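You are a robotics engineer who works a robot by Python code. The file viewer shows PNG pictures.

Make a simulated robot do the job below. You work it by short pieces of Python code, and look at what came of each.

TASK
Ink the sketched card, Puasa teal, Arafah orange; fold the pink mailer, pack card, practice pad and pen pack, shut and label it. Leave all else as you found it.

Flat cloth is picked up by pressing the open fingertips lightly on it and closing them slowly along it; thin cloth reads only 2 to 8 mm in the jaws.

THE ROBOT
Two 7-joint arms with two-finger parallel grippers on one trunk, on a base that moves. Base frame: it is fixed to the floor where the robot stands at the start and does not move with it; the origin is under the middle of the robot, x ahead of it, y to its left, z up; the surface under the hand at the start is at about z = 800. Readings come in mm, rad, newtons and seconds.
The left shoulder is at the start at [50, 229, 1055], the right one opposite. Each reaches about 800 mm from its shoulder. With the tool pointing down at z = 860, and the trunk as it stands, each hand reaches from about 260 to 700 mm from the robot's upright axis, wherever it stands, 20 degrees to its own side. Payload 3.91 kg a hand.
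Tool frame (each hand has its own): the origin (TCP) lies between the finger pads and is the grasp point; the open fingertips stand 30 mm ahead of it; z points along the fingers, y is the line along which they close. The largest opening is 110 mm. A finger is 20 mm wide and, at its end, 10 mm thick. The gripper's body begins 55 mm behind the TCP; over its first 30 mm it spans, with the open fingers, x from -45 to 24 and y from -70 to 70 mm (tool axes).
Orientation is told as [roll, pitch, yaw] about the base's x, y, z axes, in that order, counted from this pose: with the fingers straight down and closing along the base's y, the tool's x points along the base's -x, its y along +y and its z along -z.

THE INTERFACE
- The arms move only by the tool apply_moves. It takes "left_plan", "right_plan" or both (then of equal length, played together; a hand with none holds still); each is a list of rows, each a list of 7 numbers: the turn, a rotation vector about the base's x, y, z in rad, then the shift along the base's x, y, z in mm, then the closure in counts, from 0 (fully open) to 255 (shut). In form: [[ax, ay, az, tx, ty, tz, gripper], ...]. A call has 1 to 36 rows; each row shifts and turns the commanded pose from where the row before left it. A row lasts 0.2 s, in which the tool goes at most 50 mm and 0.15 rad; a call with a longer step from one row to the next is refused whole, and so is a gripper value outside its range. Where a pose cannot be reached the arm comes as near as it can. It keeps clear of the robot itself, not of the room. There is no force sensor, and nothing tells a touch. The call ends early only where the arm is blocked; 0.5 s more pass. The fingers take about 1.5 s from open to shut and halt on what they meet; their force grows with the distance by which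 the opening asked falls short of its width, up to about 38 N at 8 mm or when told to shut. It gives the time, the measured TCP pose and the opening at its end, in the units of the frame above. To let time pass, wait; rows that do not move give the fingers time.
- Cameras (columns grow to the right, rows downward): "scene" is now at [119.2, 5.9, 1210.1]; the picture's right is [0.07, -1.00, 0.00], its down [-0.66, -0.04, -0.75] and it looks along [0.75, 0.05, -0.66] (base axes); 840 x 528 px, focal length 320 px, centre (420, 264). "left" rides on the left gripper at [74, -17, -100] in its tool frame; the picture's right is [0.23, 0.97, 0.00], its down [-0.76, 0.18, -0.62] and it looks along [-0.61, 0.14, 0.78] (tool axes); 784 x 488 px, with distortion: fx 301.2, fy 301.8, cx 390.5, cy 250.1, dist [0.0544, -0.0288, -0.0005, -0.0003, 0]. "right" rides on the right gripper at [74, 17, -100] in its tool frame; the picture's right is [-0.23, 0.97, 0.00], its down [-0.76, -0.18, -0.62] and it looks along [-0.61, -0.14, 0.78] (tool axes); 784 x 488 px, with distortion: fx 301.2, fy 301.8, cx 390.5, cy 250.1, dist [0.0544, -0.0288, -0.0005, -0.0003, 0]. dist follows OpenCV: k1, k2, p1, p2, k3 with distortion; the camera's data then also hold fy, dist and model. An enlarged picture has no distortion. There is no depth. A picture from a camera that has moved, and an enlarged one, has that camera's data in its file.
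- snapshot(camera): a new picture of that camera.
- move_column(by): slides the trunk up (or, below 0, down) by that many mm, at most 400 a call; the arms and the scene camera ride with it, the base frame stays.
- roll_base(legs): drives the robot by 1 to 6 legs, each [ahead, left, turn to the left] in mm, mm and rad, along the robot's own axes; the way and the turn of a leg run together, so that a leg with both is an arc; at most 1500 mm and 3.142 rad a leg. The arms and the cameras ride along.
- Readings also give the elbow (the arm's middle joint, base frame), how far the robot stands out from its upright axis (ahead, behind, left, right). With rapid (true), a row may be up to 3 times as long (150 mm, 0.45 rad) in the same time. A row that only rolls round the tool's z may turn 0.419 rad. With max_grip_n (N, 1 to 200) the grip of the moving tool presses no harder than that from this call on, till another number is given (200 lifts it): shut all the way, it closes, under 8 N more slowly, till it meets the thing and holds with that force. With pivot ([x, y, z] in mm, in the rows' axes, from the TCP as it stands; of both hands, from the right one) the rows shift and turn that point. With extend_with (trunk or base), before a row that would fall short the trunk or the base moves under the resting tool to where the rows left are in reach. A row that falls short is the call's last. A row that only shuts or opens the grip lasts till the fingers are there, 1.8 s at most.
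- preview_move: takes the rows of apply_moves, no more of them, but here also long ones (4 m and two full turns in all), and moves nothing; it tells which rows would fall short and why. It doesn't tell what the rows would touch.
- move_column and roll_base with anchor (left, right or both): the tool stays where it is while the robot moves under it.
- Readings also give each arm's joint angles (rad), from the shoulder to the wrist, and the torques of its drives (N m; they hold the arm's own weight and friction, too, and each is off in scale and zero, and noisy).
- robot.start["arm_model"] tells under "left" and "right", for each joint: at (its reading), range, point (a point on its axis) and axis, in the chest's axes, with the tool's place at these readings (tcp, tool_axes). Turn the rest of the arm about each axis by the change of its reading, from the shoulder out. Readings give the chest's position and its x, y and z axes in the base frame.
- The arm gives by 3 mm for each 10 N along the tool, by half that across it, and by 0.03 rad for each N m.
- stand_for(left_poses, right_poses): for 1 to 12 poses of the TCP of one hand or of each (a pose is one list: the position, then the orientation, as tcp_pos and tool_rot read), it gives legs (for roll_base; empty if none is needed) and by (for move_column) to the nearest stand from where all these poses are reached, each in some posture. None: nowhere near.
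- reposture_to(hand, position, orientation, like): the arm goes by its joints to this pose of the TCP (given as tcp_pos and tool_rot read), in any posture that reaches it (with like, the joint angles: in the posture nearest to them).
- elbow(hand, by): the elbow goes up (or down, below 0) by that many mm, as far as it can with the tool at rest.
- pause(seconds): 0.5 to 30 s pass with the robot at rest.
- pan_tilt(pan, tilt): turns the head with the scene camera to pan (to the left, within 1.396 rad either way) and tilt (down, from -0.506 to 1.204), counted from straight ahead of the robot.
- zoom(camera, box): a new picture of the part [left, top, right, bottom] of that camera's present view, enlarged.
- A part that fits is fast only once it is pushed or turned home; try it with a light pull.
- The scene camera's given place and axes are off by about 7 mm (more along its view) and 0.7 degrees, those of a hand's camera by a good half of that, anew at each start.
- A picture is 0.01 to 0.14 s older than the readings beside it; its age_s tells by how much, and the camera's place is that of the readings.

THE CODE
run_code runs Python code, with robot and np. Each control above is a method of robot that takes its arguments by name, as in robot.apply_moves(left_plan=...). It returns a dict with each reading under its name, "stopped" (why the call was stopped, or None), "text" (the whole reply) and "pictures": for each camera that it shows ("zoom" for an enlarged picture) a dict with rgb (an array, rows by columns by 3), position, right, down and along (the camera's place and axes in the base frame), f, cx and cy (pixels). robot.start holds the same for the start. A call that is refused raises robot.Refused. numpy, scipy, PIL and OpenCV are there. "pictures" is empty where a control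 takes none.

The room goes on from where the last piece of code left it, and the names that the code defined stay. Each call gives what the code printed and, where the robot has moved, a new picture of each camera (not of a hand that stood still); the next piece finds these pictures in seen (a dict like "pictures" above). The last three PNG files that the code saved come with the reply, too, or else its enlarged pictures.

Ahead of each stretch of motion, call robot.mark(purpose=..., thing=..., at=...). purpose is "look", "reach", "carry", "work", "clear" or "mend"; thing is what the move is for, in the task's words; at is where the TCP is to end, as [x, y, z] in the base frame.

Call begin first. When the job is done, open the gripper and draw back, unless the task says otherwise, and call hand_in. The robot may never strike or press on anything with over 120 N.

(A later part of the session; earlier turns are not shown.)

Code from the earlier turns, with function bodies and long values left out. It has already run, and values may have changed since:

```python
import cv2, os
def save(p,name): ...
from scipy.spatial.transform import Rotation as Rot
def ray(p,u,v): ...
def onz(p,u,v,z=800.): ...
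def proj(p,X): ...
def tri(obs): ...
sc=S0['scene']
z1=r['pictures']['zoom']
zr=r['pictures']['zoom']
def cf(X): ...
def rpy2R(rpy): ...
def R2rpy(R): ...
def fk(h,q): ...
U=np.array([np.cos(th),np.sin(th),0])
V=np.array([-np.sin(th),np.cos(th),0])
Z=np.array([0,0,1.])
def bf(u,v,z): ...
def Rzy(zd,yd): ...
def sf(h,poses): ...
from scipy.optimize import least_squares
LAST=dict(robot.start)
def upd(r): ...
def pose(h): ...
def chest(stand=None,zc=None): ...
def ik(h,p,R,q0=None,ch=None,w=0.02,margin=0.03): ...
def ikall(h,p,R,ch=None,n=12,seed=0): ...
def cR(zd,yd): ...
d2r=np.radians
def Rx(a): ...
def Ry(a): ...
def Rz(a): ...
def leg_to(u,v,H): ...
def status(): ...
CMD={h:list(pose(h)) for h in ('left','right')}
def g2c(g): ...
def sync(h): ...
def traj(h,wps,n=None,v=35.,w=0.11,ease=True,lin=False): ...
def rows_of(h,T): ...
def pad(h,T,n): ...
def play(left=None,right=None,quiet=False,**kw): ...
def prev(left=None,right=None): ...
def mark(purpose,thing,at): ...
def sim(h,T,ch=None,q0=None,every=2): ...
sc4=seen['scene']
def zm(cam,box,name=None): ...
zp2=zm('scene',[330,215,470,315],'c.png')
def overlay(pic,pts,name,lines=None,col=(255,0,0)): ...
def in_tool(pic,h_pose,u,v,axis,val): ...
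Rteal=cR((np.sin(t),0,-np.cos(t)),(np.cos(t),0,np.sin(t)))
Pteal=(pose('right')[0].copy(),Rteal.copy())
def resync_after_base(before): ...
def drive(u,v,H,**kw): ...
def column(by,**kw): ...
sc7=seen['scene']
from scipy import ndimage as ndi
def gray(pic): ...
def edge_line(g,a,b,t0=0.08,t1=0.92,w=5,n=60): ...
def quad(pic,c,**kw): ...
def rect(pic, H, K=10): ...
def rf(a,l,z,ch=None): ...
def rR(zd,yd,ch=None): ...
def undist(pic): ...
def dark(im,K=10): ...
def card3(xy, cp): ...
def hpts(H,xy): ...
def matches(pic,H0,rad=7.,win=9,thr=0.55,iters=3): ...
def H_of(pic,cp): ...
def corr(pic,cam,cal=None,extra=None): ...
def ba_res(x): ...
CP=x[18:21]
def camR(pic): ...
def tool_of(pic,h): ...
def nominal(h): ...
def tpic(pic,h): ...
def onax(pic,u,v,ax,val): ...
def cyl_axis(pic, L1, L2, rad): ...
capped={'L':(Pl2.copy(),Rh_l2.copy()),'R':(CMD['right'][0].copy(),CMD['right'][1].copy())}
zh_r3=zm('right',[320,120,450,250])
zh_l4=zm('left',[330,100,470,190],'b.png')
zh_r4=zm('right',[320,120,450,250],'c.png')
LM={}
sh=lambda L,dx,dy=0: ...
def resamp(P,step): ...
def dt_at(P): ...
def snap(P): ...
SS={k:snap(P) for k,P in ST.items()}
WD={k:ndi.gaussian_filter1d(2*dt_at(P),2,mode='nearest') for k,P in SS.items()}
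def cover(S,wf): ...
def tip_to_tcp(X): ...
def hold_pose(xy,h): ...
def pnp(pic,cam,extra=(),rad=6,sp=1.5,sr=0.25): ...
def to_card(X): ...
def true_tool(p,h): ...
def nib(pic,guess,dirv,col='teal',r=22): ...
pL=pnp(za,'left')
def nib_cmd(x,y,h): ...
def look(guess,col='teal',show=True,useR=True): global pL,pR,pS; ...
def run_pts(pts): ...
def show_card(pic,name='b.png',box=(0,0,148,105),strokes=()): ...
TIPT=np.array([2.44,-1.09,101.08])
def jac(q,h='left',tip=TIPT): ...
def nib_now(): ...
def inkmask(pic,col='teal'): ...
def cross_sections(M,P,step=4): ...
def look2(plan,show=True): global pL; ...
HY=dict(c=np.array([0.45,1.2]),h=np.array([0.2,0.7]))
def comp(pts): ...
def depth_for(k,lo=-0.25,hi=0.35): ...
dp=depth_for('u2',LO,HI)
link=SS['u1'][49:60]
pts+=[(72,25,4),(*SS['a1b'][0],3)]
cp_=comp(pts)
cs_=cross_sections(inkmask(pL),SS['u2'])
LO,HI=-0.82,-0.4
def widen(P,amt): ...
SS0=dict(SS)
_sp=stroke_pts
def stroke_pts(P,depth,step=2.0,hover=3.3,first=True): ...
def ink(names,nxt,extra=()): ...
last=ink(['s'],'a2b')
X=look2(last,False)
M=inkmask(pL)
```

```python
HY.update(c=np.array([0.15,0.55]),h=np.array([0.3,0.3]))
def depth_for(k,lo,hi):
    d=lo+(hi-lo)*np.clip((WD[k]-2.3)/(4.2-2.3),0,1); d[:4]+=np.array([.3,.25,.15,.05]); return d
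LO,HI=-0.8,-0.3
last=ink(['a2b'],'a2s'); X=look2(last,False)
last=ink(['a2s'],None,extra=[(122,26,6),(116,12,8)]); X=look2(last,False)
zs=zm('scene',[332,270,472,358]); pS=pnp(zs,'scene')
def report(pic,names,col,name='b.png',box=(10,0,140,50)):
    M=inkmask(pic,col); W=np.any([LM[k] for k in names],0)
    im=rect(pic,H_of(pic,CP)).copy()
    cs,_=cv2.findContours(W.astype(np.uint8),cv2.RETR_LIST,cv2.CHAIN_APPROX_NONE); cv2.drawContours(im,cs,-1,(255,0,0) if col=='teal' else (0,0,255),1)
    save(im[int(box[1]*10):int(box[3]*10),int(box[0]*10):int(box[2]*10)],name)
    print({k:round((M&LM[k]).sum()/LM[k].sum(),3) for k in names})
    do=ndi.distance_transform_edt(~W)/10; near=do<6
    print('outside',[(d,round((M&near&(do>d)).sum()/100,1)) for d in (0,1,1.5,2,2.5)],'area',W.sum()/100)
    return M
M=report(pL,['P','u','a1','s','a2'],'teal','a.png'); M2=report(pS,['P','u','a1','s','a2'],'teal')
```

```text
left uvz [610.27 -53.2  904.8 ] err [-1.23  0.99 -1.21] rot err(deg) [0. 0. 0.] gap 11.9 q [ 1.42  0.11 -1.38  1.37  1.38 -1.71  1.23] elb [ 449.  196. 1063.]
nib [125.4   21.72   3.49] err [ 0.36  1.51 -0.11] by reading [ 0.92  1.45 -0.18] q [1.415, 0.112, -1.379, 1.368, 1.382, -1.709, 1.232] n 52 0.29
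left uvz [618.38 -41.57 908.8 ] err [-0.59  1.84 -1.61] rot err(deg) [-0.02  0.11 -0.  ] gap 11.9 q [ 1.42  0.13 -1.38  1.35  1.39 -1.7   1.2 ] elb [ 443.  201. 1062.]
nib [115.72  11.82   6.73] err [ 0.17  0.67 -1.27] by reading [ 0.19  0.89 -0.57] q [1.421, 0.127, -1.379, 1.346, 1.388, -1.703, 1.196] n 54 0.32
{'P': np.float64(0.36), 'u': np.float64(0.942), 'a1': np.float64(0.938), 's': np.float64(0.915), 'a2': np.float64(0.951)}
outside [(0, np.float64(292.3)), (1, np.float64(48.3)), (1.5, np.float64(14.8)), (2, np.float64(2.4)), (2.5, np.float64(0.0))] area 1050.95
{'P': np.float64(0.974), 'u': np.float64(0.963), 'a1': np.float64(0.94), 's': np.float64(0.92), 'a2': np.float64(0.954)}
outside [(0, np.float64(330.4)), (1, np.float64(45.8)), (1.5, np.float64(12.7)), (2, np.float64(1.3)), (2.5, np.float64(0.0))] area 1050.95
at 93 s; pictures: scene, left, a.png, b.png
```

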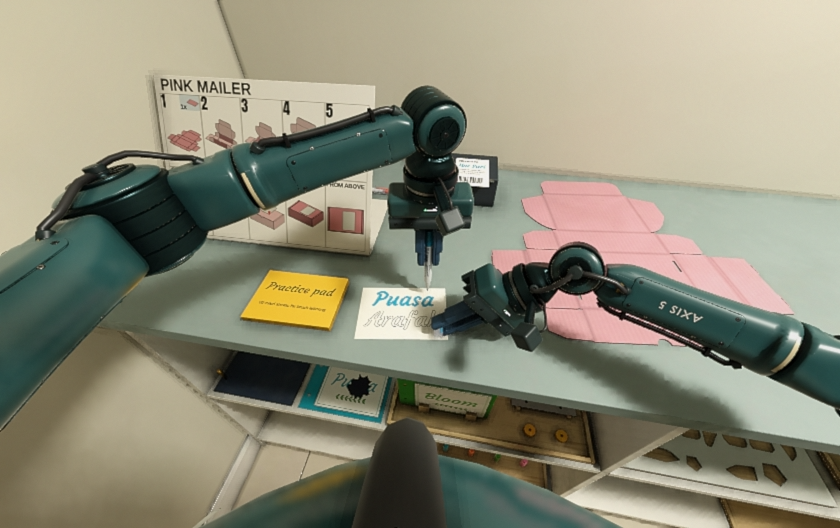

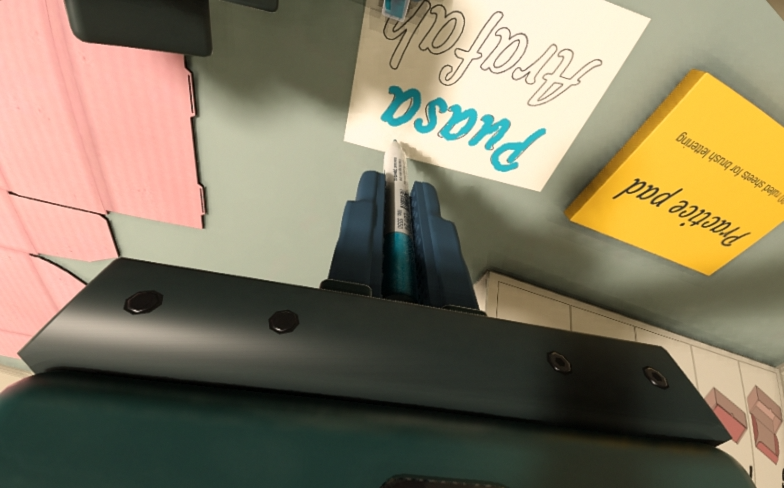

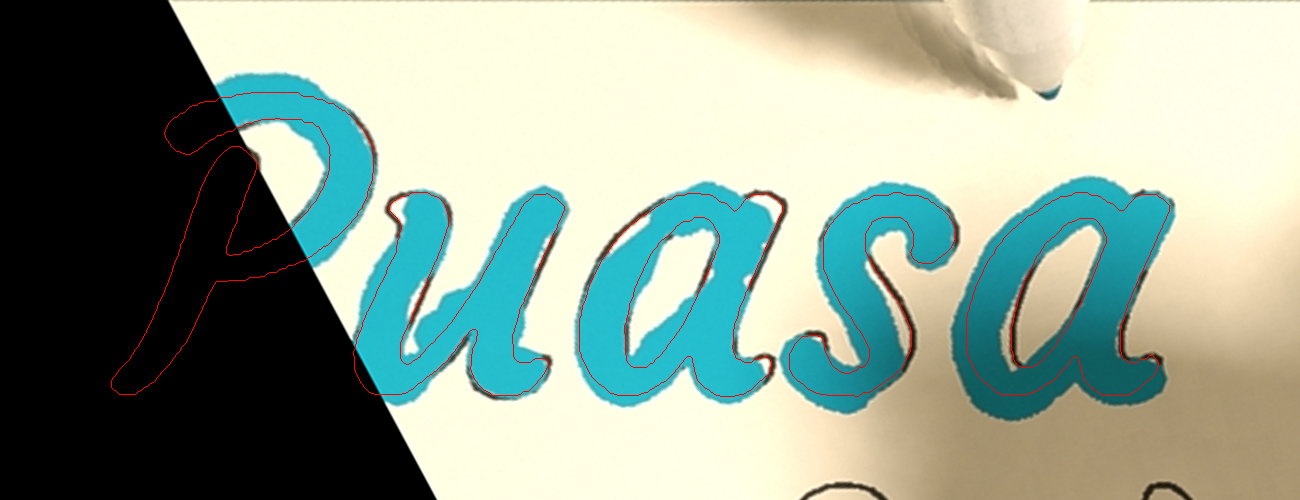

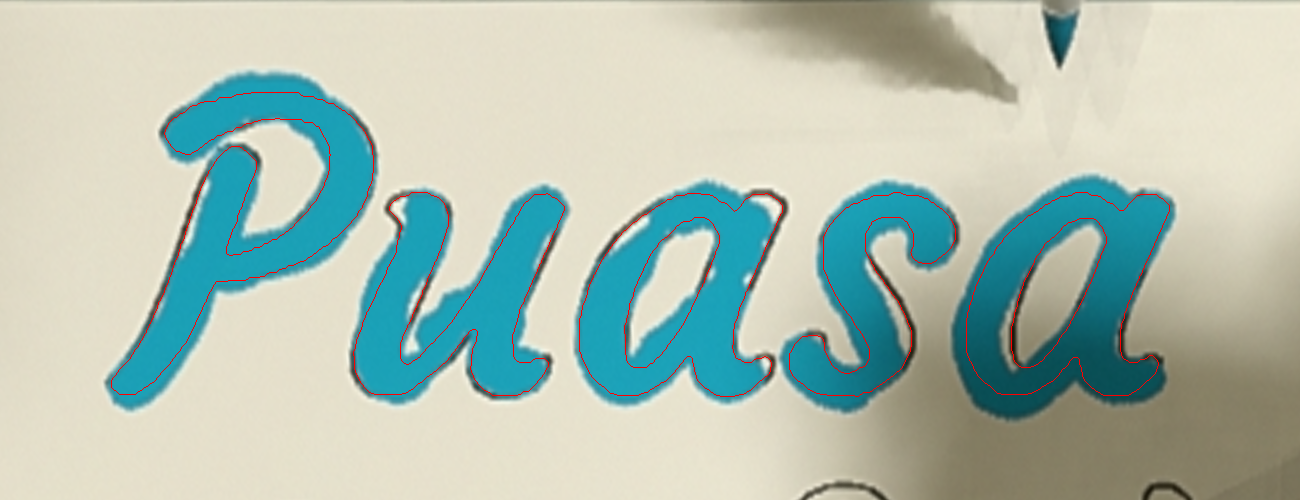

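```python
HY.update(c=np.array([0.15,0.55]),h=np.array([0.15,0.25]))
s_fix=resamp(np.array([(96.2,28.8),(98.2,31.4),(99.5,34.2),(99.2,36.0)]),0.5)
a_fix=resamp(np.array([(86.3,21.1),(85.2,24.0),(83.6,27.5)]),0.5)
pts=[(106,21,6)]+stroke_pts(s_fix,np.full(len(s_fix),-0.5))+[(92,28,4.3)]+stroke_pts(a_fix,np.linspace(-0.15,-0.45,len(a_fix)))+[(90,20,9),(98,14,22)]
cp_=comp(pts); r=run_pts(cp_)
zs=zm('scene',[332,270,472,358]); pS=pnp(zs,'scene'); M2=report(pS,['P','u','a1','s','a2'],'teal')
```

```text
left uvz [614.92 -24.75 925.4 ] err [0.69 1.64 0.99] rot err(deg) [ 0.11  0.02 -0.  ] gap 11.9 q [ 1.45  0.18 -1.37  1.4   1.42 -1.73  1.2 ] elb [ 439.  218. 1072.]
{'P': np.float64(0.973), 'u': np.float64(0.963), 'a1': np.float64(0.961), 's': np.float64(0.954), 'a2': np.float64(0.954)}
outside [(0, np.float64(336.3)), (1, np.float64(46.5)), (1.5, np.float64(13.0)), (2, np.float64(1.4)), (2.5, np.float64(0.0))] area 1050.95
at 97 s; pictures: scene, left, b.png
```

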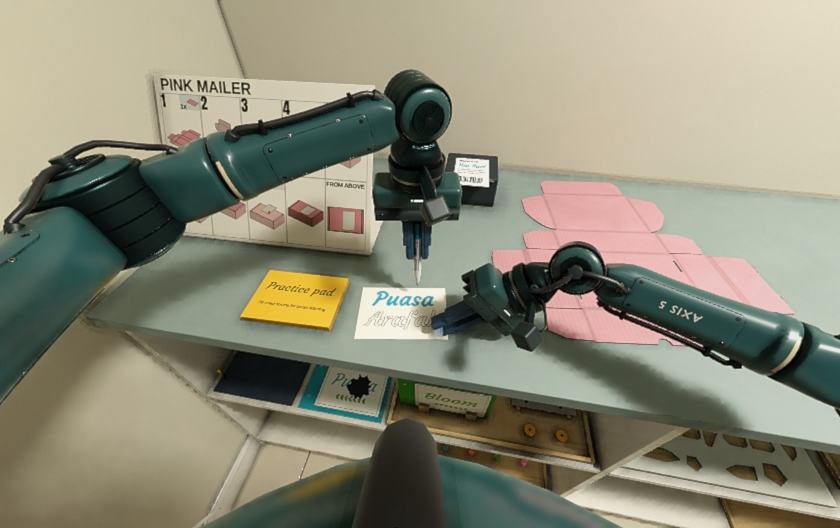

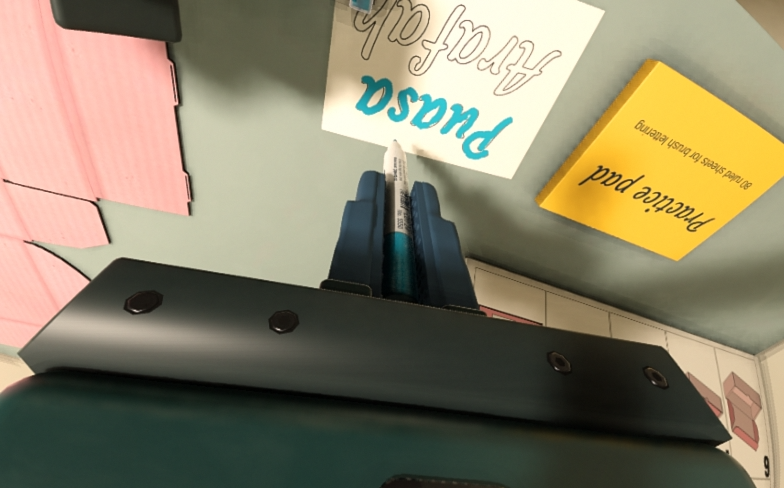

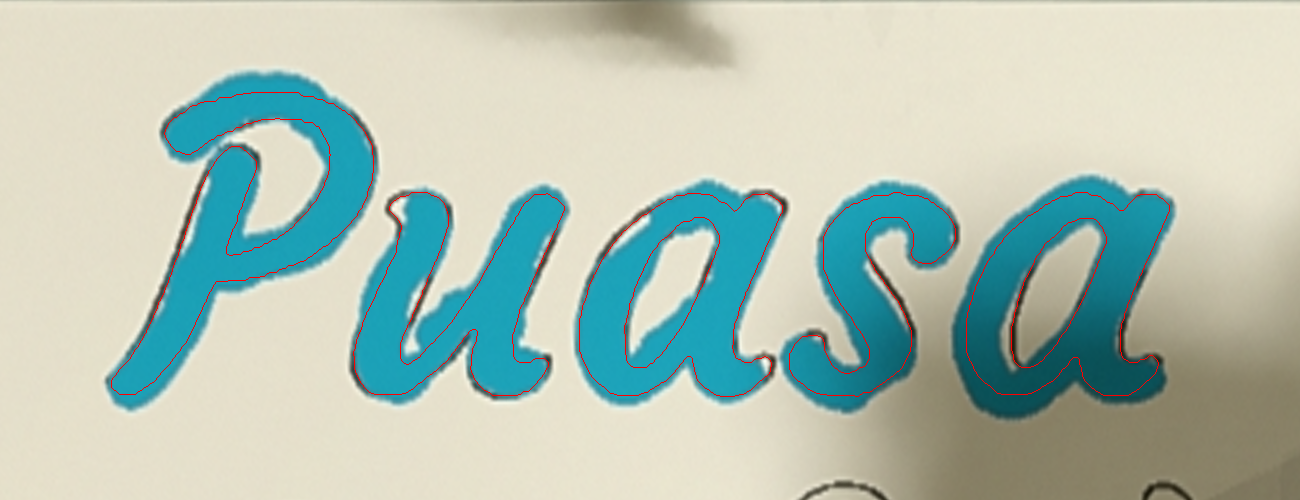

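```python
def to_recap():
    Pl2,Rl2=capped['L']; ax=Rl2[:,2]
    pr=CMD['right'][0]
    TR=[(pr+Z*d,CMD['right'][1],255.) for d in (5,15)]; sv=CMD['right']; CMD['right']=[TR[-1][0],TR[-1][1]]
    TR+=traj('right',[(*capped['R'],None)],n=13); CMD['right']=sv
    TL=traj('left',[(Pl2-ax*66,Rl2,None),(Pl2-ax*42,Rl2,None)],n=15,w=0.07)
    for (p,R,g),(q,S,gl) in zip(TR,TL): print(np.linalg.norm(q+S@TIPT-p-R@np.array([21,0,28])).round(),end=' ')
    return TL,TR
TL,TR=to_recap(); prev(left=TL,right=TR)
mark('carry','teal pen to its cap',TL[-1][0]); r=play(left=TL,right=TR)
zh_s5=zm('scene',[400,215,540,303],'a.png'); zh_l5=zm('left',[330,100,470,190],'b.png'); zh_r5=zm('right',[320,120,450,250],'c.png')
```

```text
100.0 93.0 89.0 84.0 80.0 75.0 71.0 66.0 60.0 55.0 50.0 45.0 40.0 29.0 10.0 every row is in reach
left uvz [557.93 -13.61 995.7 ] err [-2.43  0.79  0.2 ] rot err(deg) [0.13 0.2  0.11] gap 11.9 q [ 1.18  0.58 -0.97  1.89  1.62 -1.35  1.2 ] elb [ 366.  321. 1014.]
right uvz [ 577.74 -119.95  914.3 ] err [2.13 0.   1.69] rot err(deg) [-0.45  0.33  0.13] gap 11.8 q [ 1.04  0.89 -1.12  1.89 -1.29  1.03 -0.8 ] elb [ 451. -517. 1007.]
at 101 s; pictures: scene, right, left, a.png, b.png, c.png
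```

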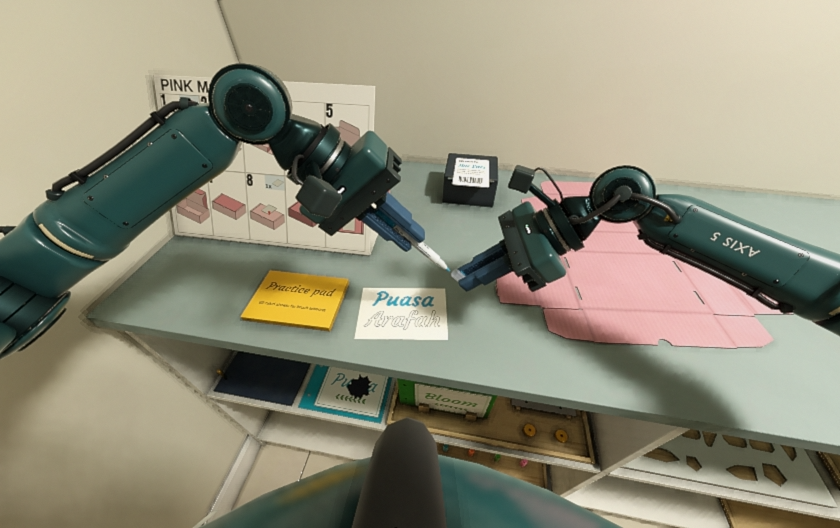

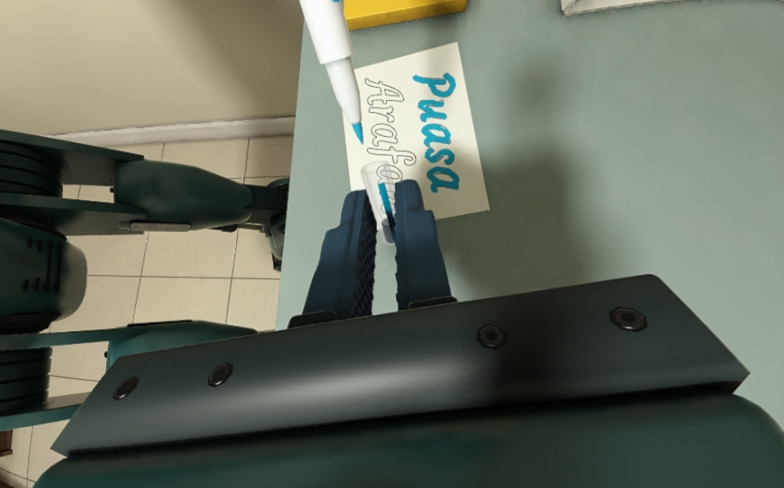

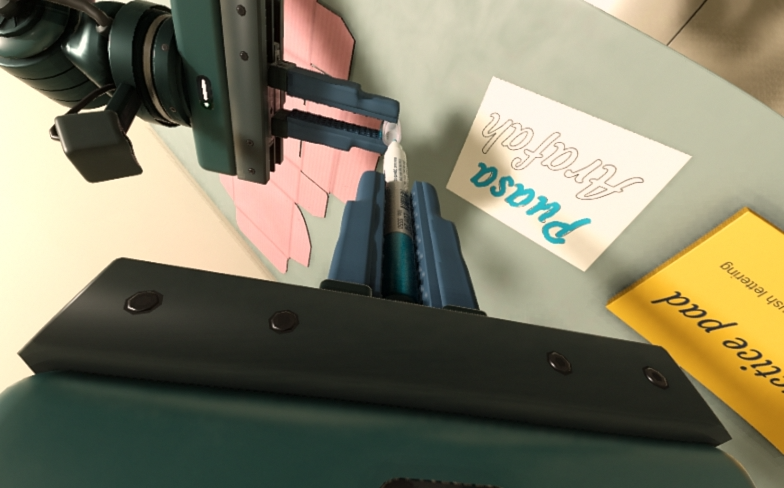

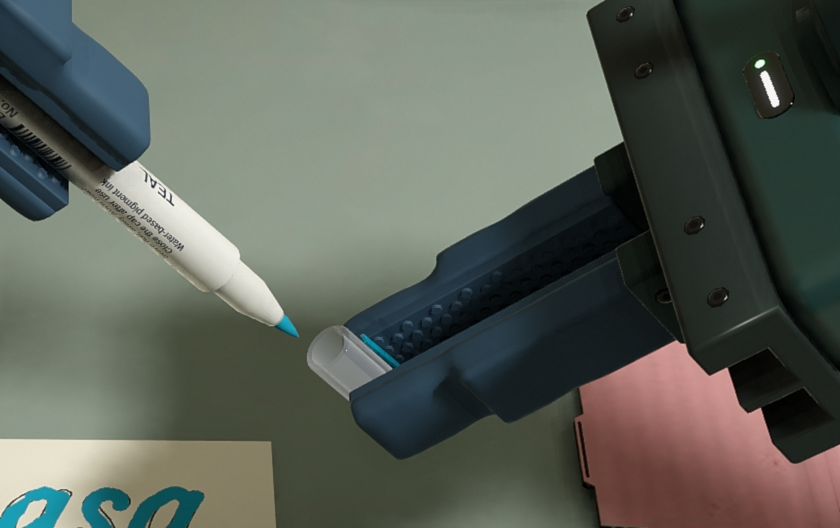

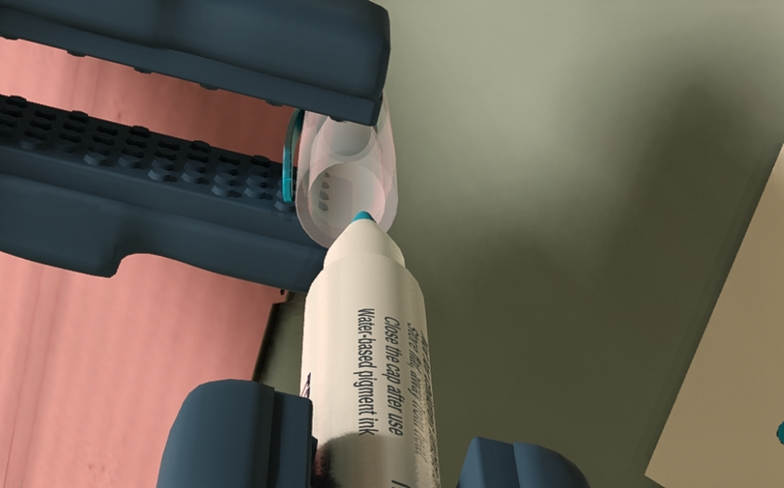

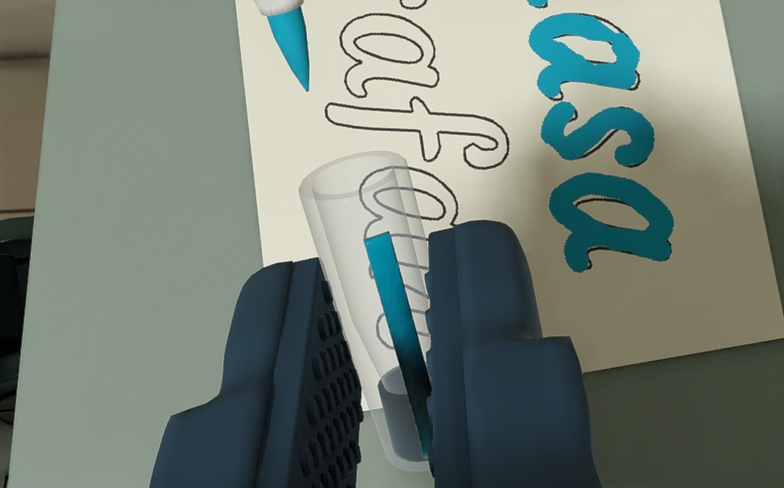

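```python
def rel_offset(zr,tip_px,zl,mouth_px,mouth_r_px,tipT):
    """tip seen by the right camera, cap mouth seen by the left one; returns mouth minus nib in the left tool's axes"""
    Rl=CMD['left'][1]; Rr=CMD['right'][1]; A=Rr.T@Rl
    tr=tpic(zr,'right'); tl=tpic(zl,'left'); mouthR=onax(tr,*mouth_r_px,2,28.)
    def f(d):
        m=tipT+d; t=mouthR-A@d
        return np.r_[proj(tl,m)[0]-mouth_px,proj(tr,t)[0]-tip_px]
    s=least_squares(f,np.array([0,0,10.])); return s.x,s.fun,mouthR
tl=tpic(zh_l5,'left'); tipT=onax(tl,364,211,2,102.); print(tipT)
print(rel_offset(zh_r4,(324,69),zh_l4,(354,178),(353,176),tipT))
print(rel_offset(zh_r5,(307,91),zh_l5,(347,202),(353,176),tipT))
```

```text
[  2.42  -0.87 102.  ]
(array([-0.19, -1.16, 11.77]), array([-0.  , -0.6 , -0.46,  0.3 ]), array([20.55, -1.08, 28.  ]))
(array([-2.65, -1.46,  9.84]), array([-0.01, -0.38, -0.29,  0.2 ]), array([20.55, -1.08, 28.  ]))
at 101 s; pictures: none, as the robot has not moved
```

```python
Pl2,Rl2=capped['L']; ax=Rl2[:,2]; lat=Rl2@np.array([-2.5,-0.6,0])
T=[(Pl2+lat*f-ax*d,Rl2,255.) for f,d in ((0.7,40),(1,35),(1,27),(1,19),(1,12),(1,7),(1,3),(1,0),(1,-2))]
mark('work','teal pen cap',T[-1][0]); r=play(left=T)
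zh_s6=zm('scene',[400,215,540,303],'a.png'); zh_r6=zm('right',[320,120,450,250],'b.png'); save(zh_r3,'c.png')
```

```text
left uvz [566.7  -40.11 963.9 ] err [-1.44  2.6   1.27] rot err(deg) [-0.06  0.57 -0.17] gap 11.9 q [ 1.16  0.51 -1.05  1.84  1.56 -1.29  1.19] elb [ 376.  307. 1001.]
at 103 s; pictures: scene, left, a.png, b.png, c.png
```

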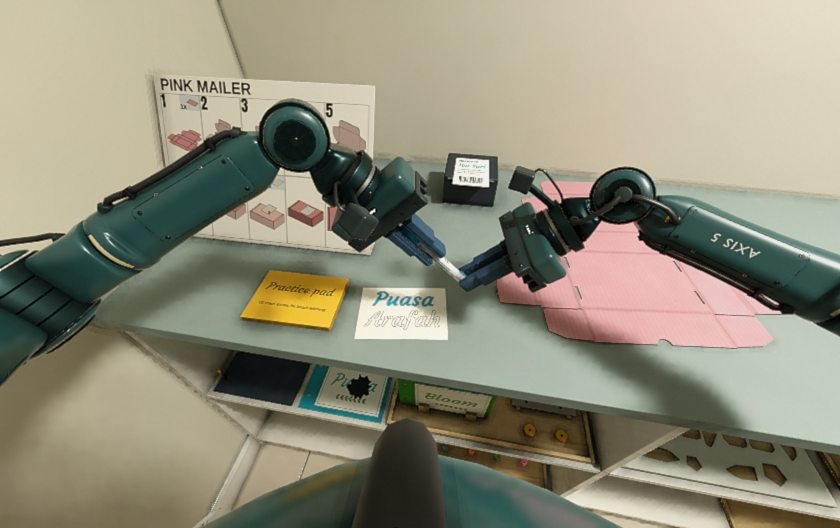

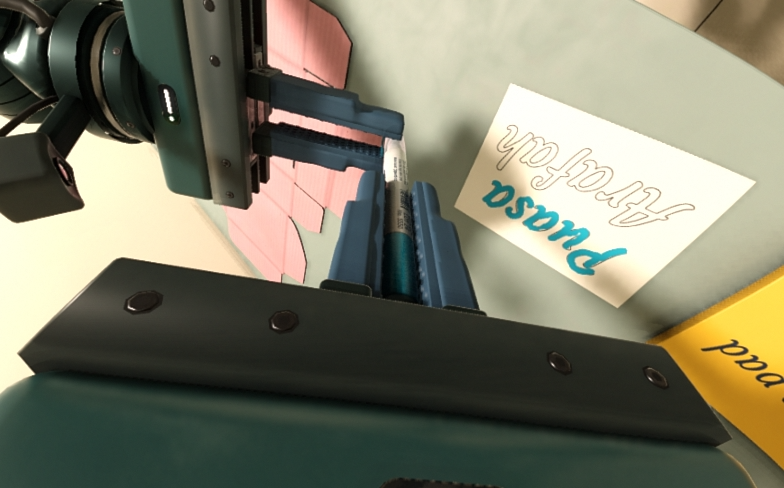

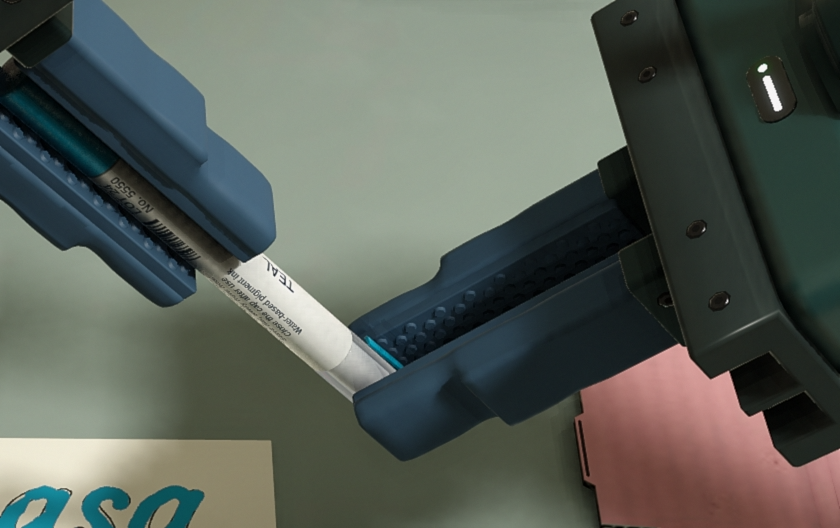

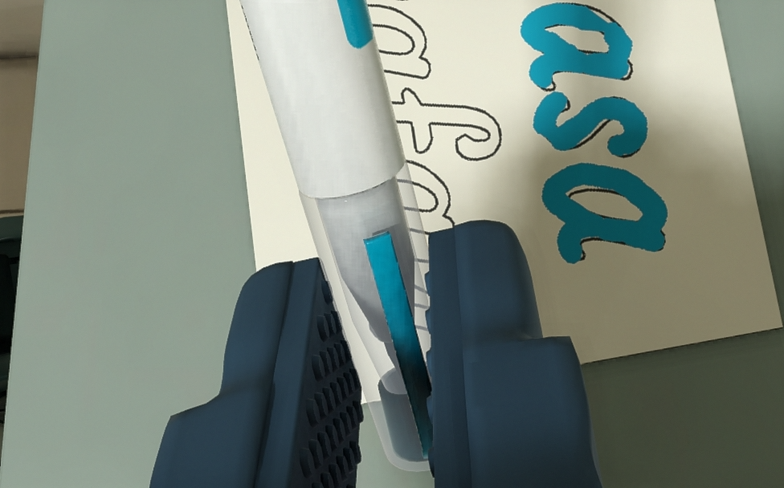

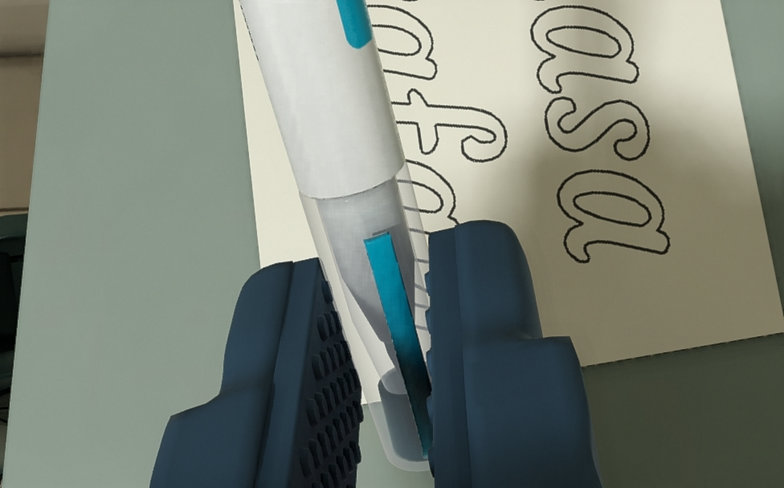

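```python
T=[(Pl2+lat-ax*d,Rl2,255.) for d in (1,3.5)]
r=play(left=T); zh_r7=zm('right',[320,120,450,250],'b.png')
print(cf(tool_of(zh_r7,'right')[0]-tool_of(zh_r6,'right')[0]))
```

```text
left uvz [565.21 -39.03 966.1 ] err [-2.27  0.14 -0.69] rot err(deg) [-0.21  0.49 -0.29] gap 11.9 q [ 1.16  0.52 -1.04  1.84  1.56 -1.29  1.19] elb [ 374.  310. 1000.]
[-1.51  1.49  1.43]
at 104 s; pictures: scene, b.png
```

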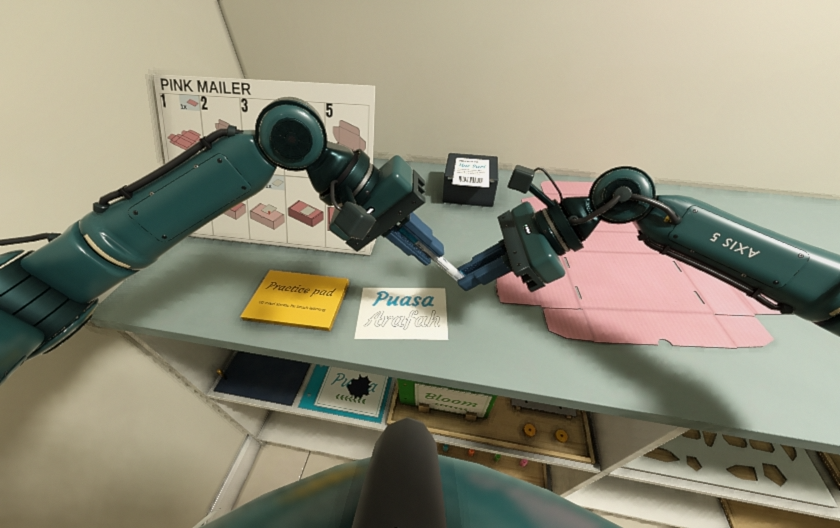

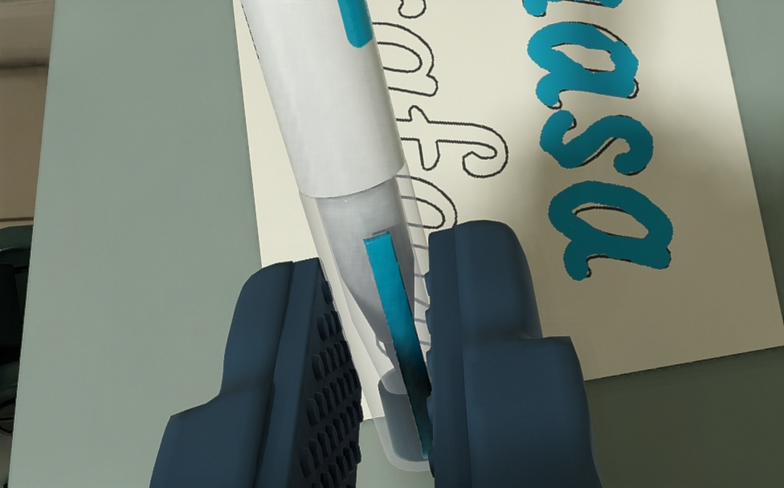

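```python
mark('clear','teal pen',Pl2-ax*90)
r=play(left=[(Pl2+lat-ax*1,Rl2,255.),(Pl2+lat-ax*1,Rl2,g2c(30))],quiet=True)
TL=traj('left',[(Pl2+lat-ax*90,Rl2,30)],n=5)
TR=pad('right',[],4)+traj('right',[(bf(770,-228,950),Rteal,None)],n=11)
mark('carry','teal pen',bf(770,-228,950))
for (p,R,g),(q,S,gl) in zip(TR,pad('left',TL,15)): print((S.T@(p+R@np.array([131,0,28])-q)).round(),end=' ')
r=play(left=TL,right=TR)
drive(168,-124,70,anchor='right'); upd(robot.pan_tilt(pan=-0.95,tilt=0.55)); status()
```

```text
[  7.   0. -29.] [ 7.  0. -7.] [ 7.  0. 16.] [ 7.  0. 38.] [-3. -1. 54.] [-22.  -2.  63.] [-41.  -5.  74.] [-61.  -7.  86.] [-81. -11.  99.] [-102.  -15.  112.] [-122.  -19.  126.] [-143.  -25.  141.] [-164.  -31.  157.] [-185.  -39.  174.] [-195.  -43.  182.] left uvz [ 555.05   18.35 1030.3 ] err [-2.14  1.83 -1.87] rot err(deg) [-0.01 -0.   -0.29] gap 30.0 q [ 1.24  0.64 -0.92  1.87  1.73 -1.42  1.16] elb [ 356.  341. 1034.]
right uvz [ 772.46 -227.85  949.7 ] err [ 2.46  0.15 -0.3 ] rot err(deg) [-0.4   0.15 -0.25] gap 11.8 q [ 1.52  0.61 -1.38  1.29 -1.84  1.56 -0.73] elb [ 519. -435. 1095.]
t 118.0 stop None stand [ 167.57 -122.12] 69.3 chest z 1105.9
left uvz [ 275.71  300.43 1031.9 ] z [ 0.61 -0.23 -0.76] y [-0.71  0.27 -0.65] gap 30.0 q [ 1.24  0.64 -0.92  1.87  1.73 -1.42  1.16] elb [-103.11  299.4  1032.9 ]
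right uvz [ 770.87 -234.51  949.9 ] z [ 0.24 -0.   -0.97] y [ 0.97 -0.01  0.24] gap 11.8 q [ 1.48  2.47 -1.46  2.1  -1.66  1.43 -0.7 ] elb [ 514.06 -448.86 1128.3 ]
at 118 s; pictures: scene, right, left
```

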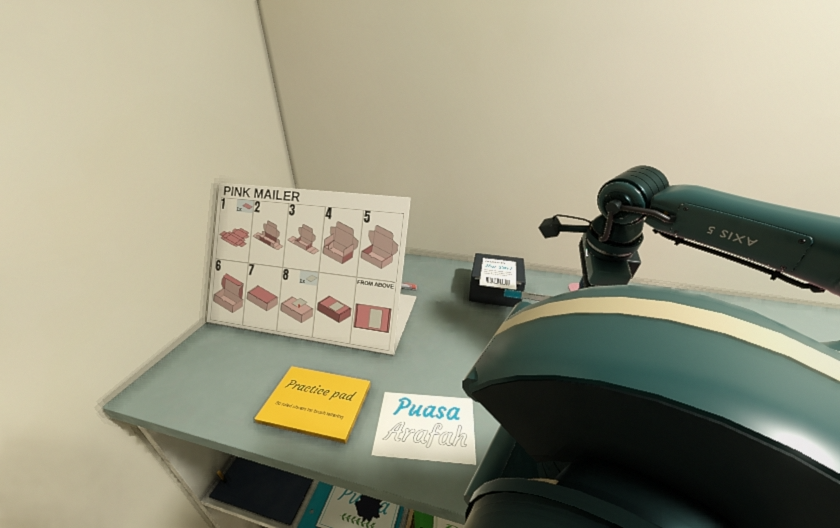

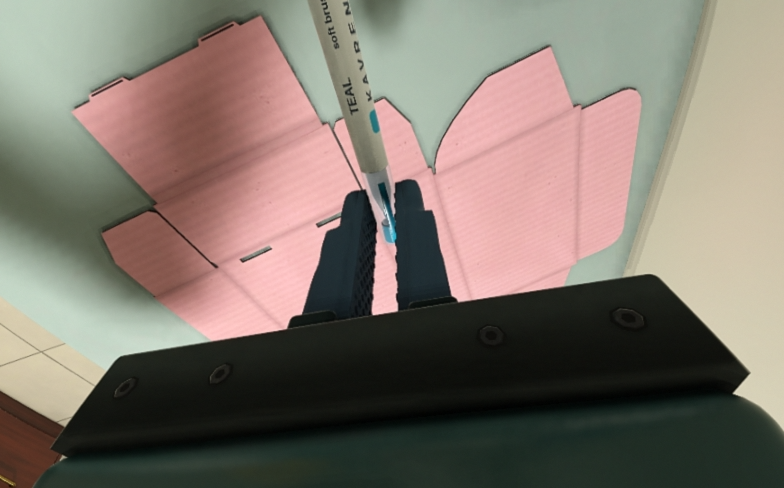

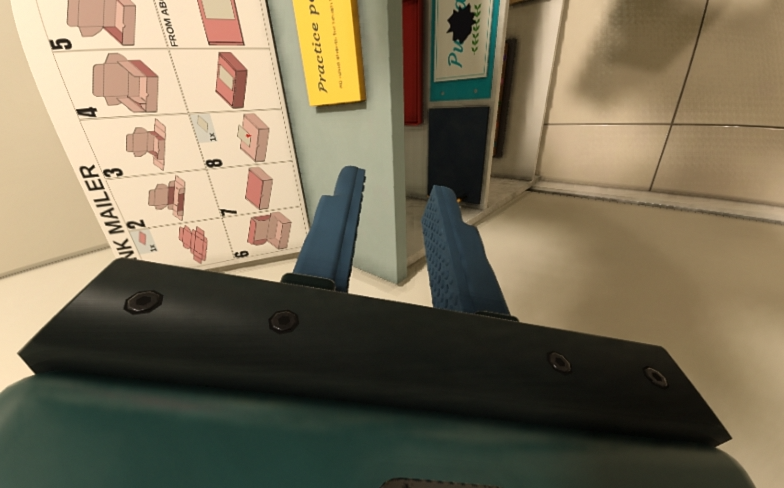

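```python
sync('right'); sync('left')
Pp=Pteal[0]-U*2+Z*1.2
T=traj('right',[(bf(930,-222,945),Rteal,None),(Pp+Z*92-U*4,None,None),(Pp+Z*45,None,None),(Pp+Z*6,None,None)],v=30)+[(Pp,Rteal,255.)]
prev(right=T); mark('carry','teal pen',Pp); r=play(right=T)
za=zm('right',[250,0,550,260],'a.png')
```

```text
every row is in reach
right uvz [1026.05 -216.31  833.7 ] err [-0.37 -2.14 -0.6 ] rot err(deg) [ 0.11  0.21 -0.19] gap 11.8 q [ 1.19  1.58 -1.7   0.63 -1.2   1.06 -1.35] elb [ 696. -254. 1099.]
at 121 s; pictures: scene, right, a.png
```

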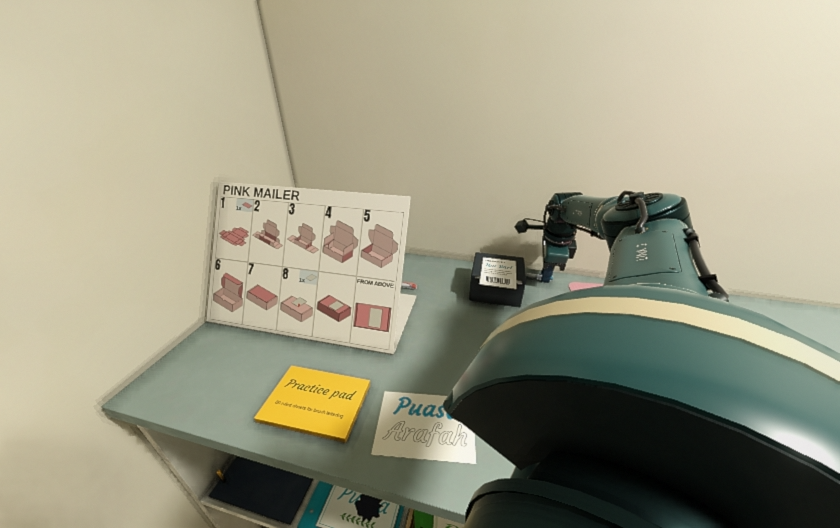

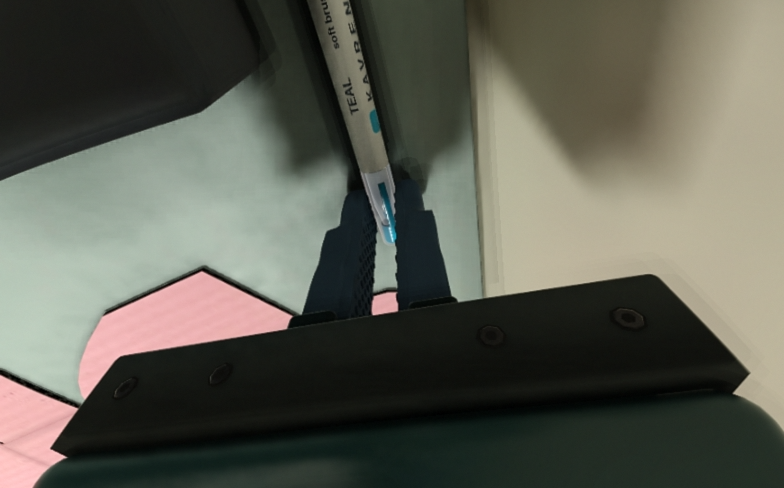

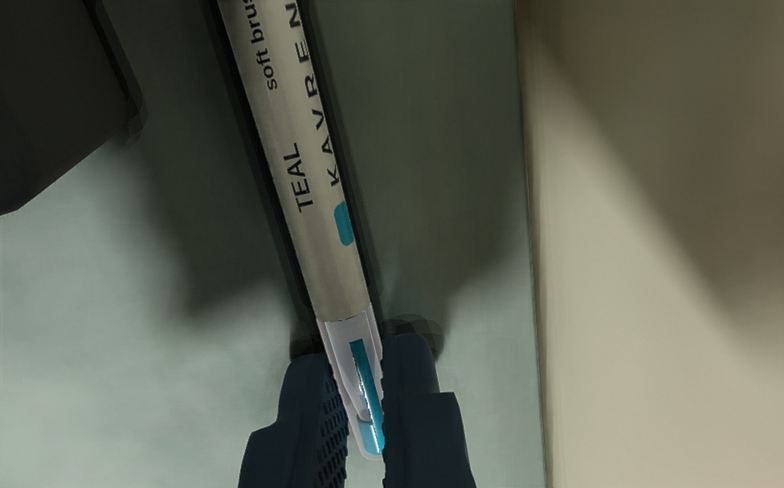

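```python
mark('clear','teal pen',CMD['right'][0]+Z*100)
p0=CMD['right'][0].copy()
r=play(right=[(p0,Rteal,g2c(21))])
sc9=corr(robot.snapshot(camera='scene')['pictures']['scene'],'scene')
zo=corr(zm('scene',[330,240,470,360],'a.png'),'scene')
c_=lambda p,cam:corr(p,cam)
print('cap end',cf(onz(c_(z1,'scene'),135,193,806.5)),cf(onz(c_(zp2,'scene'),699,197,806.5)))
zrc=c_(zr,'right')
print('mouth',cf(onz(zrc,541,318,806.5)),'band',cf(onz(zrc,685,291,806.5)))
print('pack',cf(onz(zrc,587,331)),cf(onz(zrc,560,372)),cf(onz(zrc,605,345,815)),cf(onz(zrc,577,388,815)),cf(onz(zrc,722,320,815)))
print('plate',cf(onz(zrc,540,72)),cf(onz(c_(zp2,'scene'),696,243,802)),'strut',cf(onz(zrc,613,261,803)),cf(onz(zrc,637,210,803)))
X,er=tri([(c_(sc,'scene'),345,76),(c_(sc4,'scene'),455,148),(c_(sc7,'scene'),375,85)]); print('poster top right',cf(X),er)
X,er=tri([(c_(sc4,'scene'),427,316),(c_(sc7,'scene'),371,255)]); print('poster bottom right',cf(X),er)
```

```text
right uvz [1025.9 -216.7  833.8] err [-0.51 -2.52 -0.5 ] rot err(deg) [0.06 0.15 0.38] gap 20.8 q [ 1.19  1.58 -1.7   0.63 -1.19  1.06 -1.36] elb [ 694. -255. 1097.]
cap end [905.9   97.05 806.5 ] [910.92  95.69 806.5 ]
mouth [914.09 140.97 806.5 ] band [915.38 225.33 806.5 ]
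pack [952.8  184.62 800.  ] [1003.18  181.36  800.  ] [949.61 183.06 815.  ] [1002.8   181.08  815.  ] [945.29 249.73 815.  ]
plate [693.19  88.36 800.  ] [880.97  88.23 802.  ] strut [870.05 173.02 803.  ] [822.78 171.11 803.  ]
poster top right [ 856.51   92.42 1060.8 ] [0.62, 0.9, 0.83]
poster bottom right [706.02  87.35 785.87] [1.02, 1.02]
at 122 s; pictures: scene, right, a.png
```

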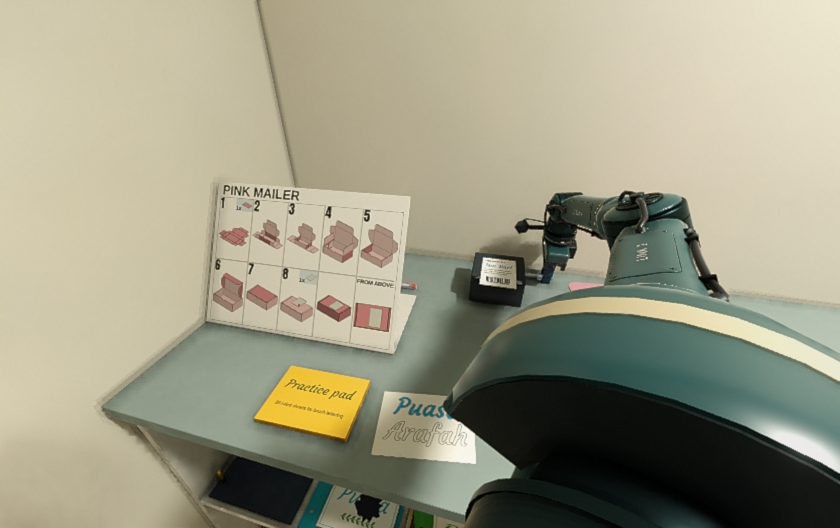

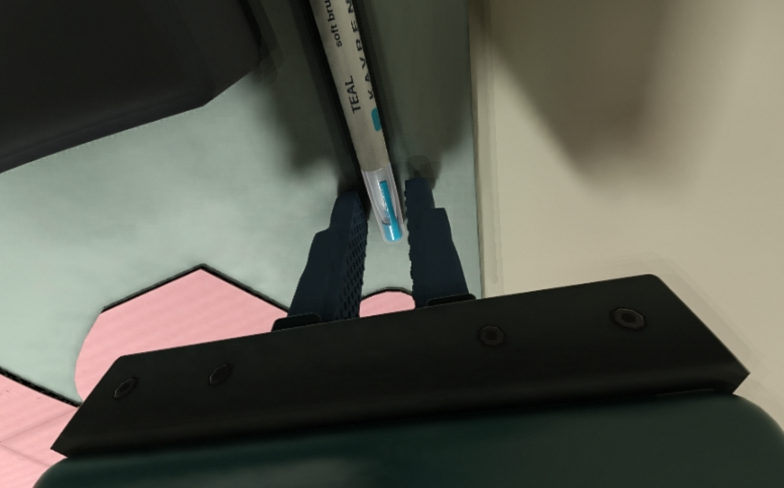

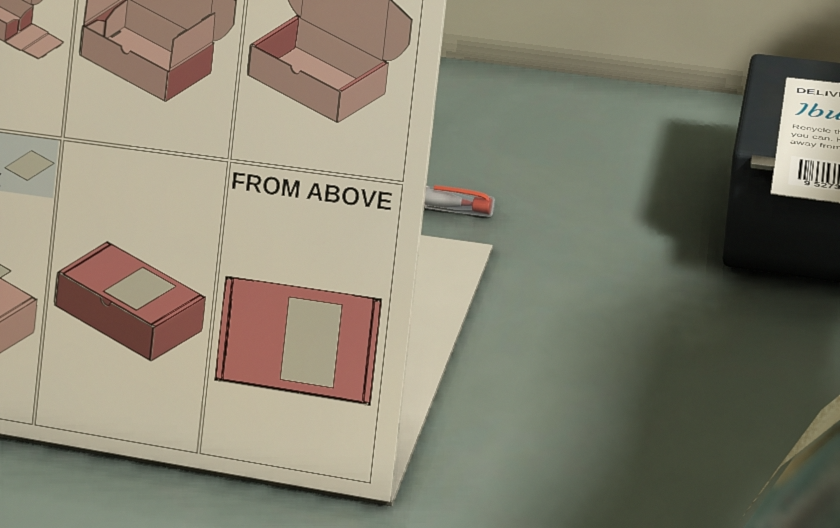

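```python
def onplane(pic,u,v,n,val):
    o,d=ray(pic,u,v); return o+d*(val-o@n)/(d@n)
for n,pic,uv in [('sc4',c_(sc4,'scene'),(455,148)),('sc7',c_(sc7,'scene'),(375,85)),('sc9',sc9,(410,196))]:
    print(n,cf(onplane(pic,*uv,V,88.)),cf(pic['position']))
print(cf(onz(zo,391,503,801)),cf(onz(zo,492,245,802)),'cap end',cf(onz(zo,491,207,806.5)))
print('left top',cf(onplane(sc9,218,182,V,530.)),cf(onz(sc9,208,324)))
for n,pic,uv in [('zr',zrc,(784,404)),('zr',zrc,(660,237))]: print(cf(onplane(pic,*uv,V,88.)))
```

```text
sc4 [ 842.69   88.   1064.98] [ 278.27  -60.14 1213.82]
sc7 [ 841.21   88.   1064.67] [ 258.72  -90.   1244.62]
sc9 [ 838.51   88.   1065.  ] [ 281.59  -71.66 1268.39]
[690.62  83.83 801.  ] [880.02  88.04 802.  ] cap end [908.36  96.04 806.5 ]
left top [ 848.37  530.   1055.44] [675.46 497.23 800.  ]
[776.82  88.   953.48]
[739.56  88.   884.33]
at 122 s; pictures: none, as the robot has not moved
```

```python
def boxpts(lo,hi,n=4):
    g=np.stack(np.meshgrid(*[np.linspace(a,b,n) for a,b in zip(lo,hi)]),-1).reshape(-1,3); return g
def hand_pts(h,gap=20):
    sg=1 if h=='right' else -1
    f=[boxpts((-10,s*gap/2,2),(10,s*(gap/2+10),30),3) for s in (1,-1)]+[boxpts((-10,s*gap/2,-55),(10,s*(gap/2+15),2),3) for s in (1,-1)]
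    w=max(60,gap/2+15)
    return dict(fingers=np.vstack(f),body=boxpts((-28,-w,-112),(26,w,-55),5),bump=boxpts((-48,-22,-118),(-24,22,-72),3),cam=boxpts((62,17*sg-22,-135),(112,17*sg+22,-88),3))
def arm_spheres(h,q,ch=None):
    c,C=ch or chest(); a,B,pts,axs=fk(h,q); pts=pts@C.T+c; axs=axs@C.T; a=C@a+c; B=C@B; S=[]
    for t in np.linspace(0,1,7): S.append((*(pts[1]+(pts[3]-pts[1])*t),62)); S.append((*(pts[3]+(pts[5]-pts[3])*t),52))
    for t in (-35,0,35): S.append((*(pts[5]+axs[5]*t),52))
    S.append((*(a-B[:,2]*140),46))
    return np.array(S),a,B
def d_poster(P):
    P=np.array([cf(p) for p in P]); o=np.array([691,88,800.]); e1=np.array([150,0,265.]); L=np.linalg.norm(e1); e1/=L; n=np.cross(e1,[0,1,0])
    d=P-o; s=d@e1; t=d[:,1]; k=d@n
    return np.sqrt(np.maximum(0,np.maximum(-s,s-L))**2+np.maximum(0,-t)**2+k**2)
def clear_poster(h,T,ch=None,q0=None,every=2):
    q=np.array(LAST[h+'_joint angles'] if q0 is None else q0)
    for i,(p,R,g) in enumerate(T):
        q,e,er,pts=ik(h,p,R,q,ch); S,a,B=arm_spheres(h,q,ch); H=np.vstack(list(hand_pts(h,110*(1-g/255)).values()))@R.T+p
        if i%every==0 or i==len(T)-1 or e>1: print(i,cf(p).round(),'q',q,'e',round(e,1),'arm',(d_poster(S[:,:3])-S[:,3]).min().round(),'hand',d_poster(H).min().round(),'elb',cf(pts[3]).round(),'wr',cf(pts[5]).round())
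    return q
def Rside(side,fwd=0.,yaw=0.):
    R=cR((0,0,-1),(1,0,0))
    return Rot.from_rotvec(Z*d2r(yaw)).as_matrix()@Rot.from_rotvec(-V*d2r(fwd)).as_matrix()@Rot.from_rotvec(U*d2r(side)).as_matrix()@R
print(cf(Rside(25)[:,2]),cf(Rside(0,13)[:,2]))
for sd in (15,20,25,30):
    R=Rside(sd); p=bf(910,113,806.5)-R@np.array([0,0,25]); print(sd); clear_poster('right',[(p,R,200),(p-R[:,2]*50,R,200),(p+Z*40,R,200)],every=1)
```

```text
[-0.    0.42 -0.91] [ 0.22  0.   -0.97]
15
0 [910. 107. 831.] q [ 1.39  1.26 -1.66  0.95 -1.28  1.13 -0.75] e 0.0 arm 8.0 hand 67.0 elb [ 709. -156. 1083.] wr [ 910.   57. 1014.]
1 [910.  94. 879.] q [ 1.5   1.33 -1.63  1.03 -1.35  1.25 -0.71] e 0.0 arm -4.0 hand 43.0 elb [ 709. -177. 1097.] wr [ 910.   44. 1062.]
2 [910. 107. 871.] q [ 1.48  1.29 -1.63  0.99 -1.34  1.23 -0.71] e 0.0 arm -8.0 hand 47.0 elb [ 710. -163. 1094.] wr [ 910.   57. 1054.]
20
0 [910. 104. 830.] q [ 1.36  1.31 -1.63  0.99 -1.21  1.06 -0.79] e 0.0 arm 15.0 hand 67.0 elb [ 709. -172. 1082.] wr [ 910.   39. 1009.]
1 [910.  87. 877.] q [ 1.45  1.4  -1.6   1.08 -1.29  1.17 -0.74] e 0.0 arm 9.0 hand 47.0 elb [ 708. -196. 1095.] wr [ 910.   22. 1056.]
2 [910. 104. 870.] q [ 1.44  1.34 -1.6   1.03 -1.28  1.15 -0.74] e 0.0 arm -1.0 hand 48.0 elb [ 709. -180. 1092.] wr [ 910.   39. 1049.]
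25
0 [910. 102. 829.] q [ 1.32  1.35 -1.62  1.03 -1.13  0.98 -0.85] e 0.0 arm 26.0 hand 69.0 elb [ 708. -185. 1082.] wr [ 910.   22. 1001.]
1 [910.  81. 874.] q [ 1.4   1.45 -1.57  1.12 -1.2   1.08 -0.8 ] e 0.0 arm 27.0 hand 55.0 elb [ 705. -213. 1095.] wr [ 910.    1. 1047.]
2 [910. 102. 869.] q [ 1.4   1.39 -1.58  1.07 -1.2   1.07 -0.79] e 0.0 arm 11.0 hand 50.0 elb [ 708. -195. 1091.] wr [ 910.   22. 1041.]
30
0 [910. 100. 828.] q [ 1.27  1.39 -1.61  1.05 -1.02  0.9  -0.93] e 0.0 arm 39.0 hand 73.0 elb [ 707. -197. 1082.] wr [910.   6. 993.]
1 [910.  75. 871.] q [ 1.34  1.5  -1.56  1.15 -1.09  0.99 -0.87] e 0.0 arm 46.0 hand 67.0 elb [ 702. -228. 1095.] wr [ 910.  -19. 1036.]
2 [910. 100. 868.] q [ 1.35  1.43 -1.56  1.1  -1.11  0.99 -0.85] e 0.0 arm 26.0 hand 55.0 elb [ 706. -207. 1091.] wr [ 910.    6. 1033.]
at 122 s; pictures: none, as the robot has not moved
```

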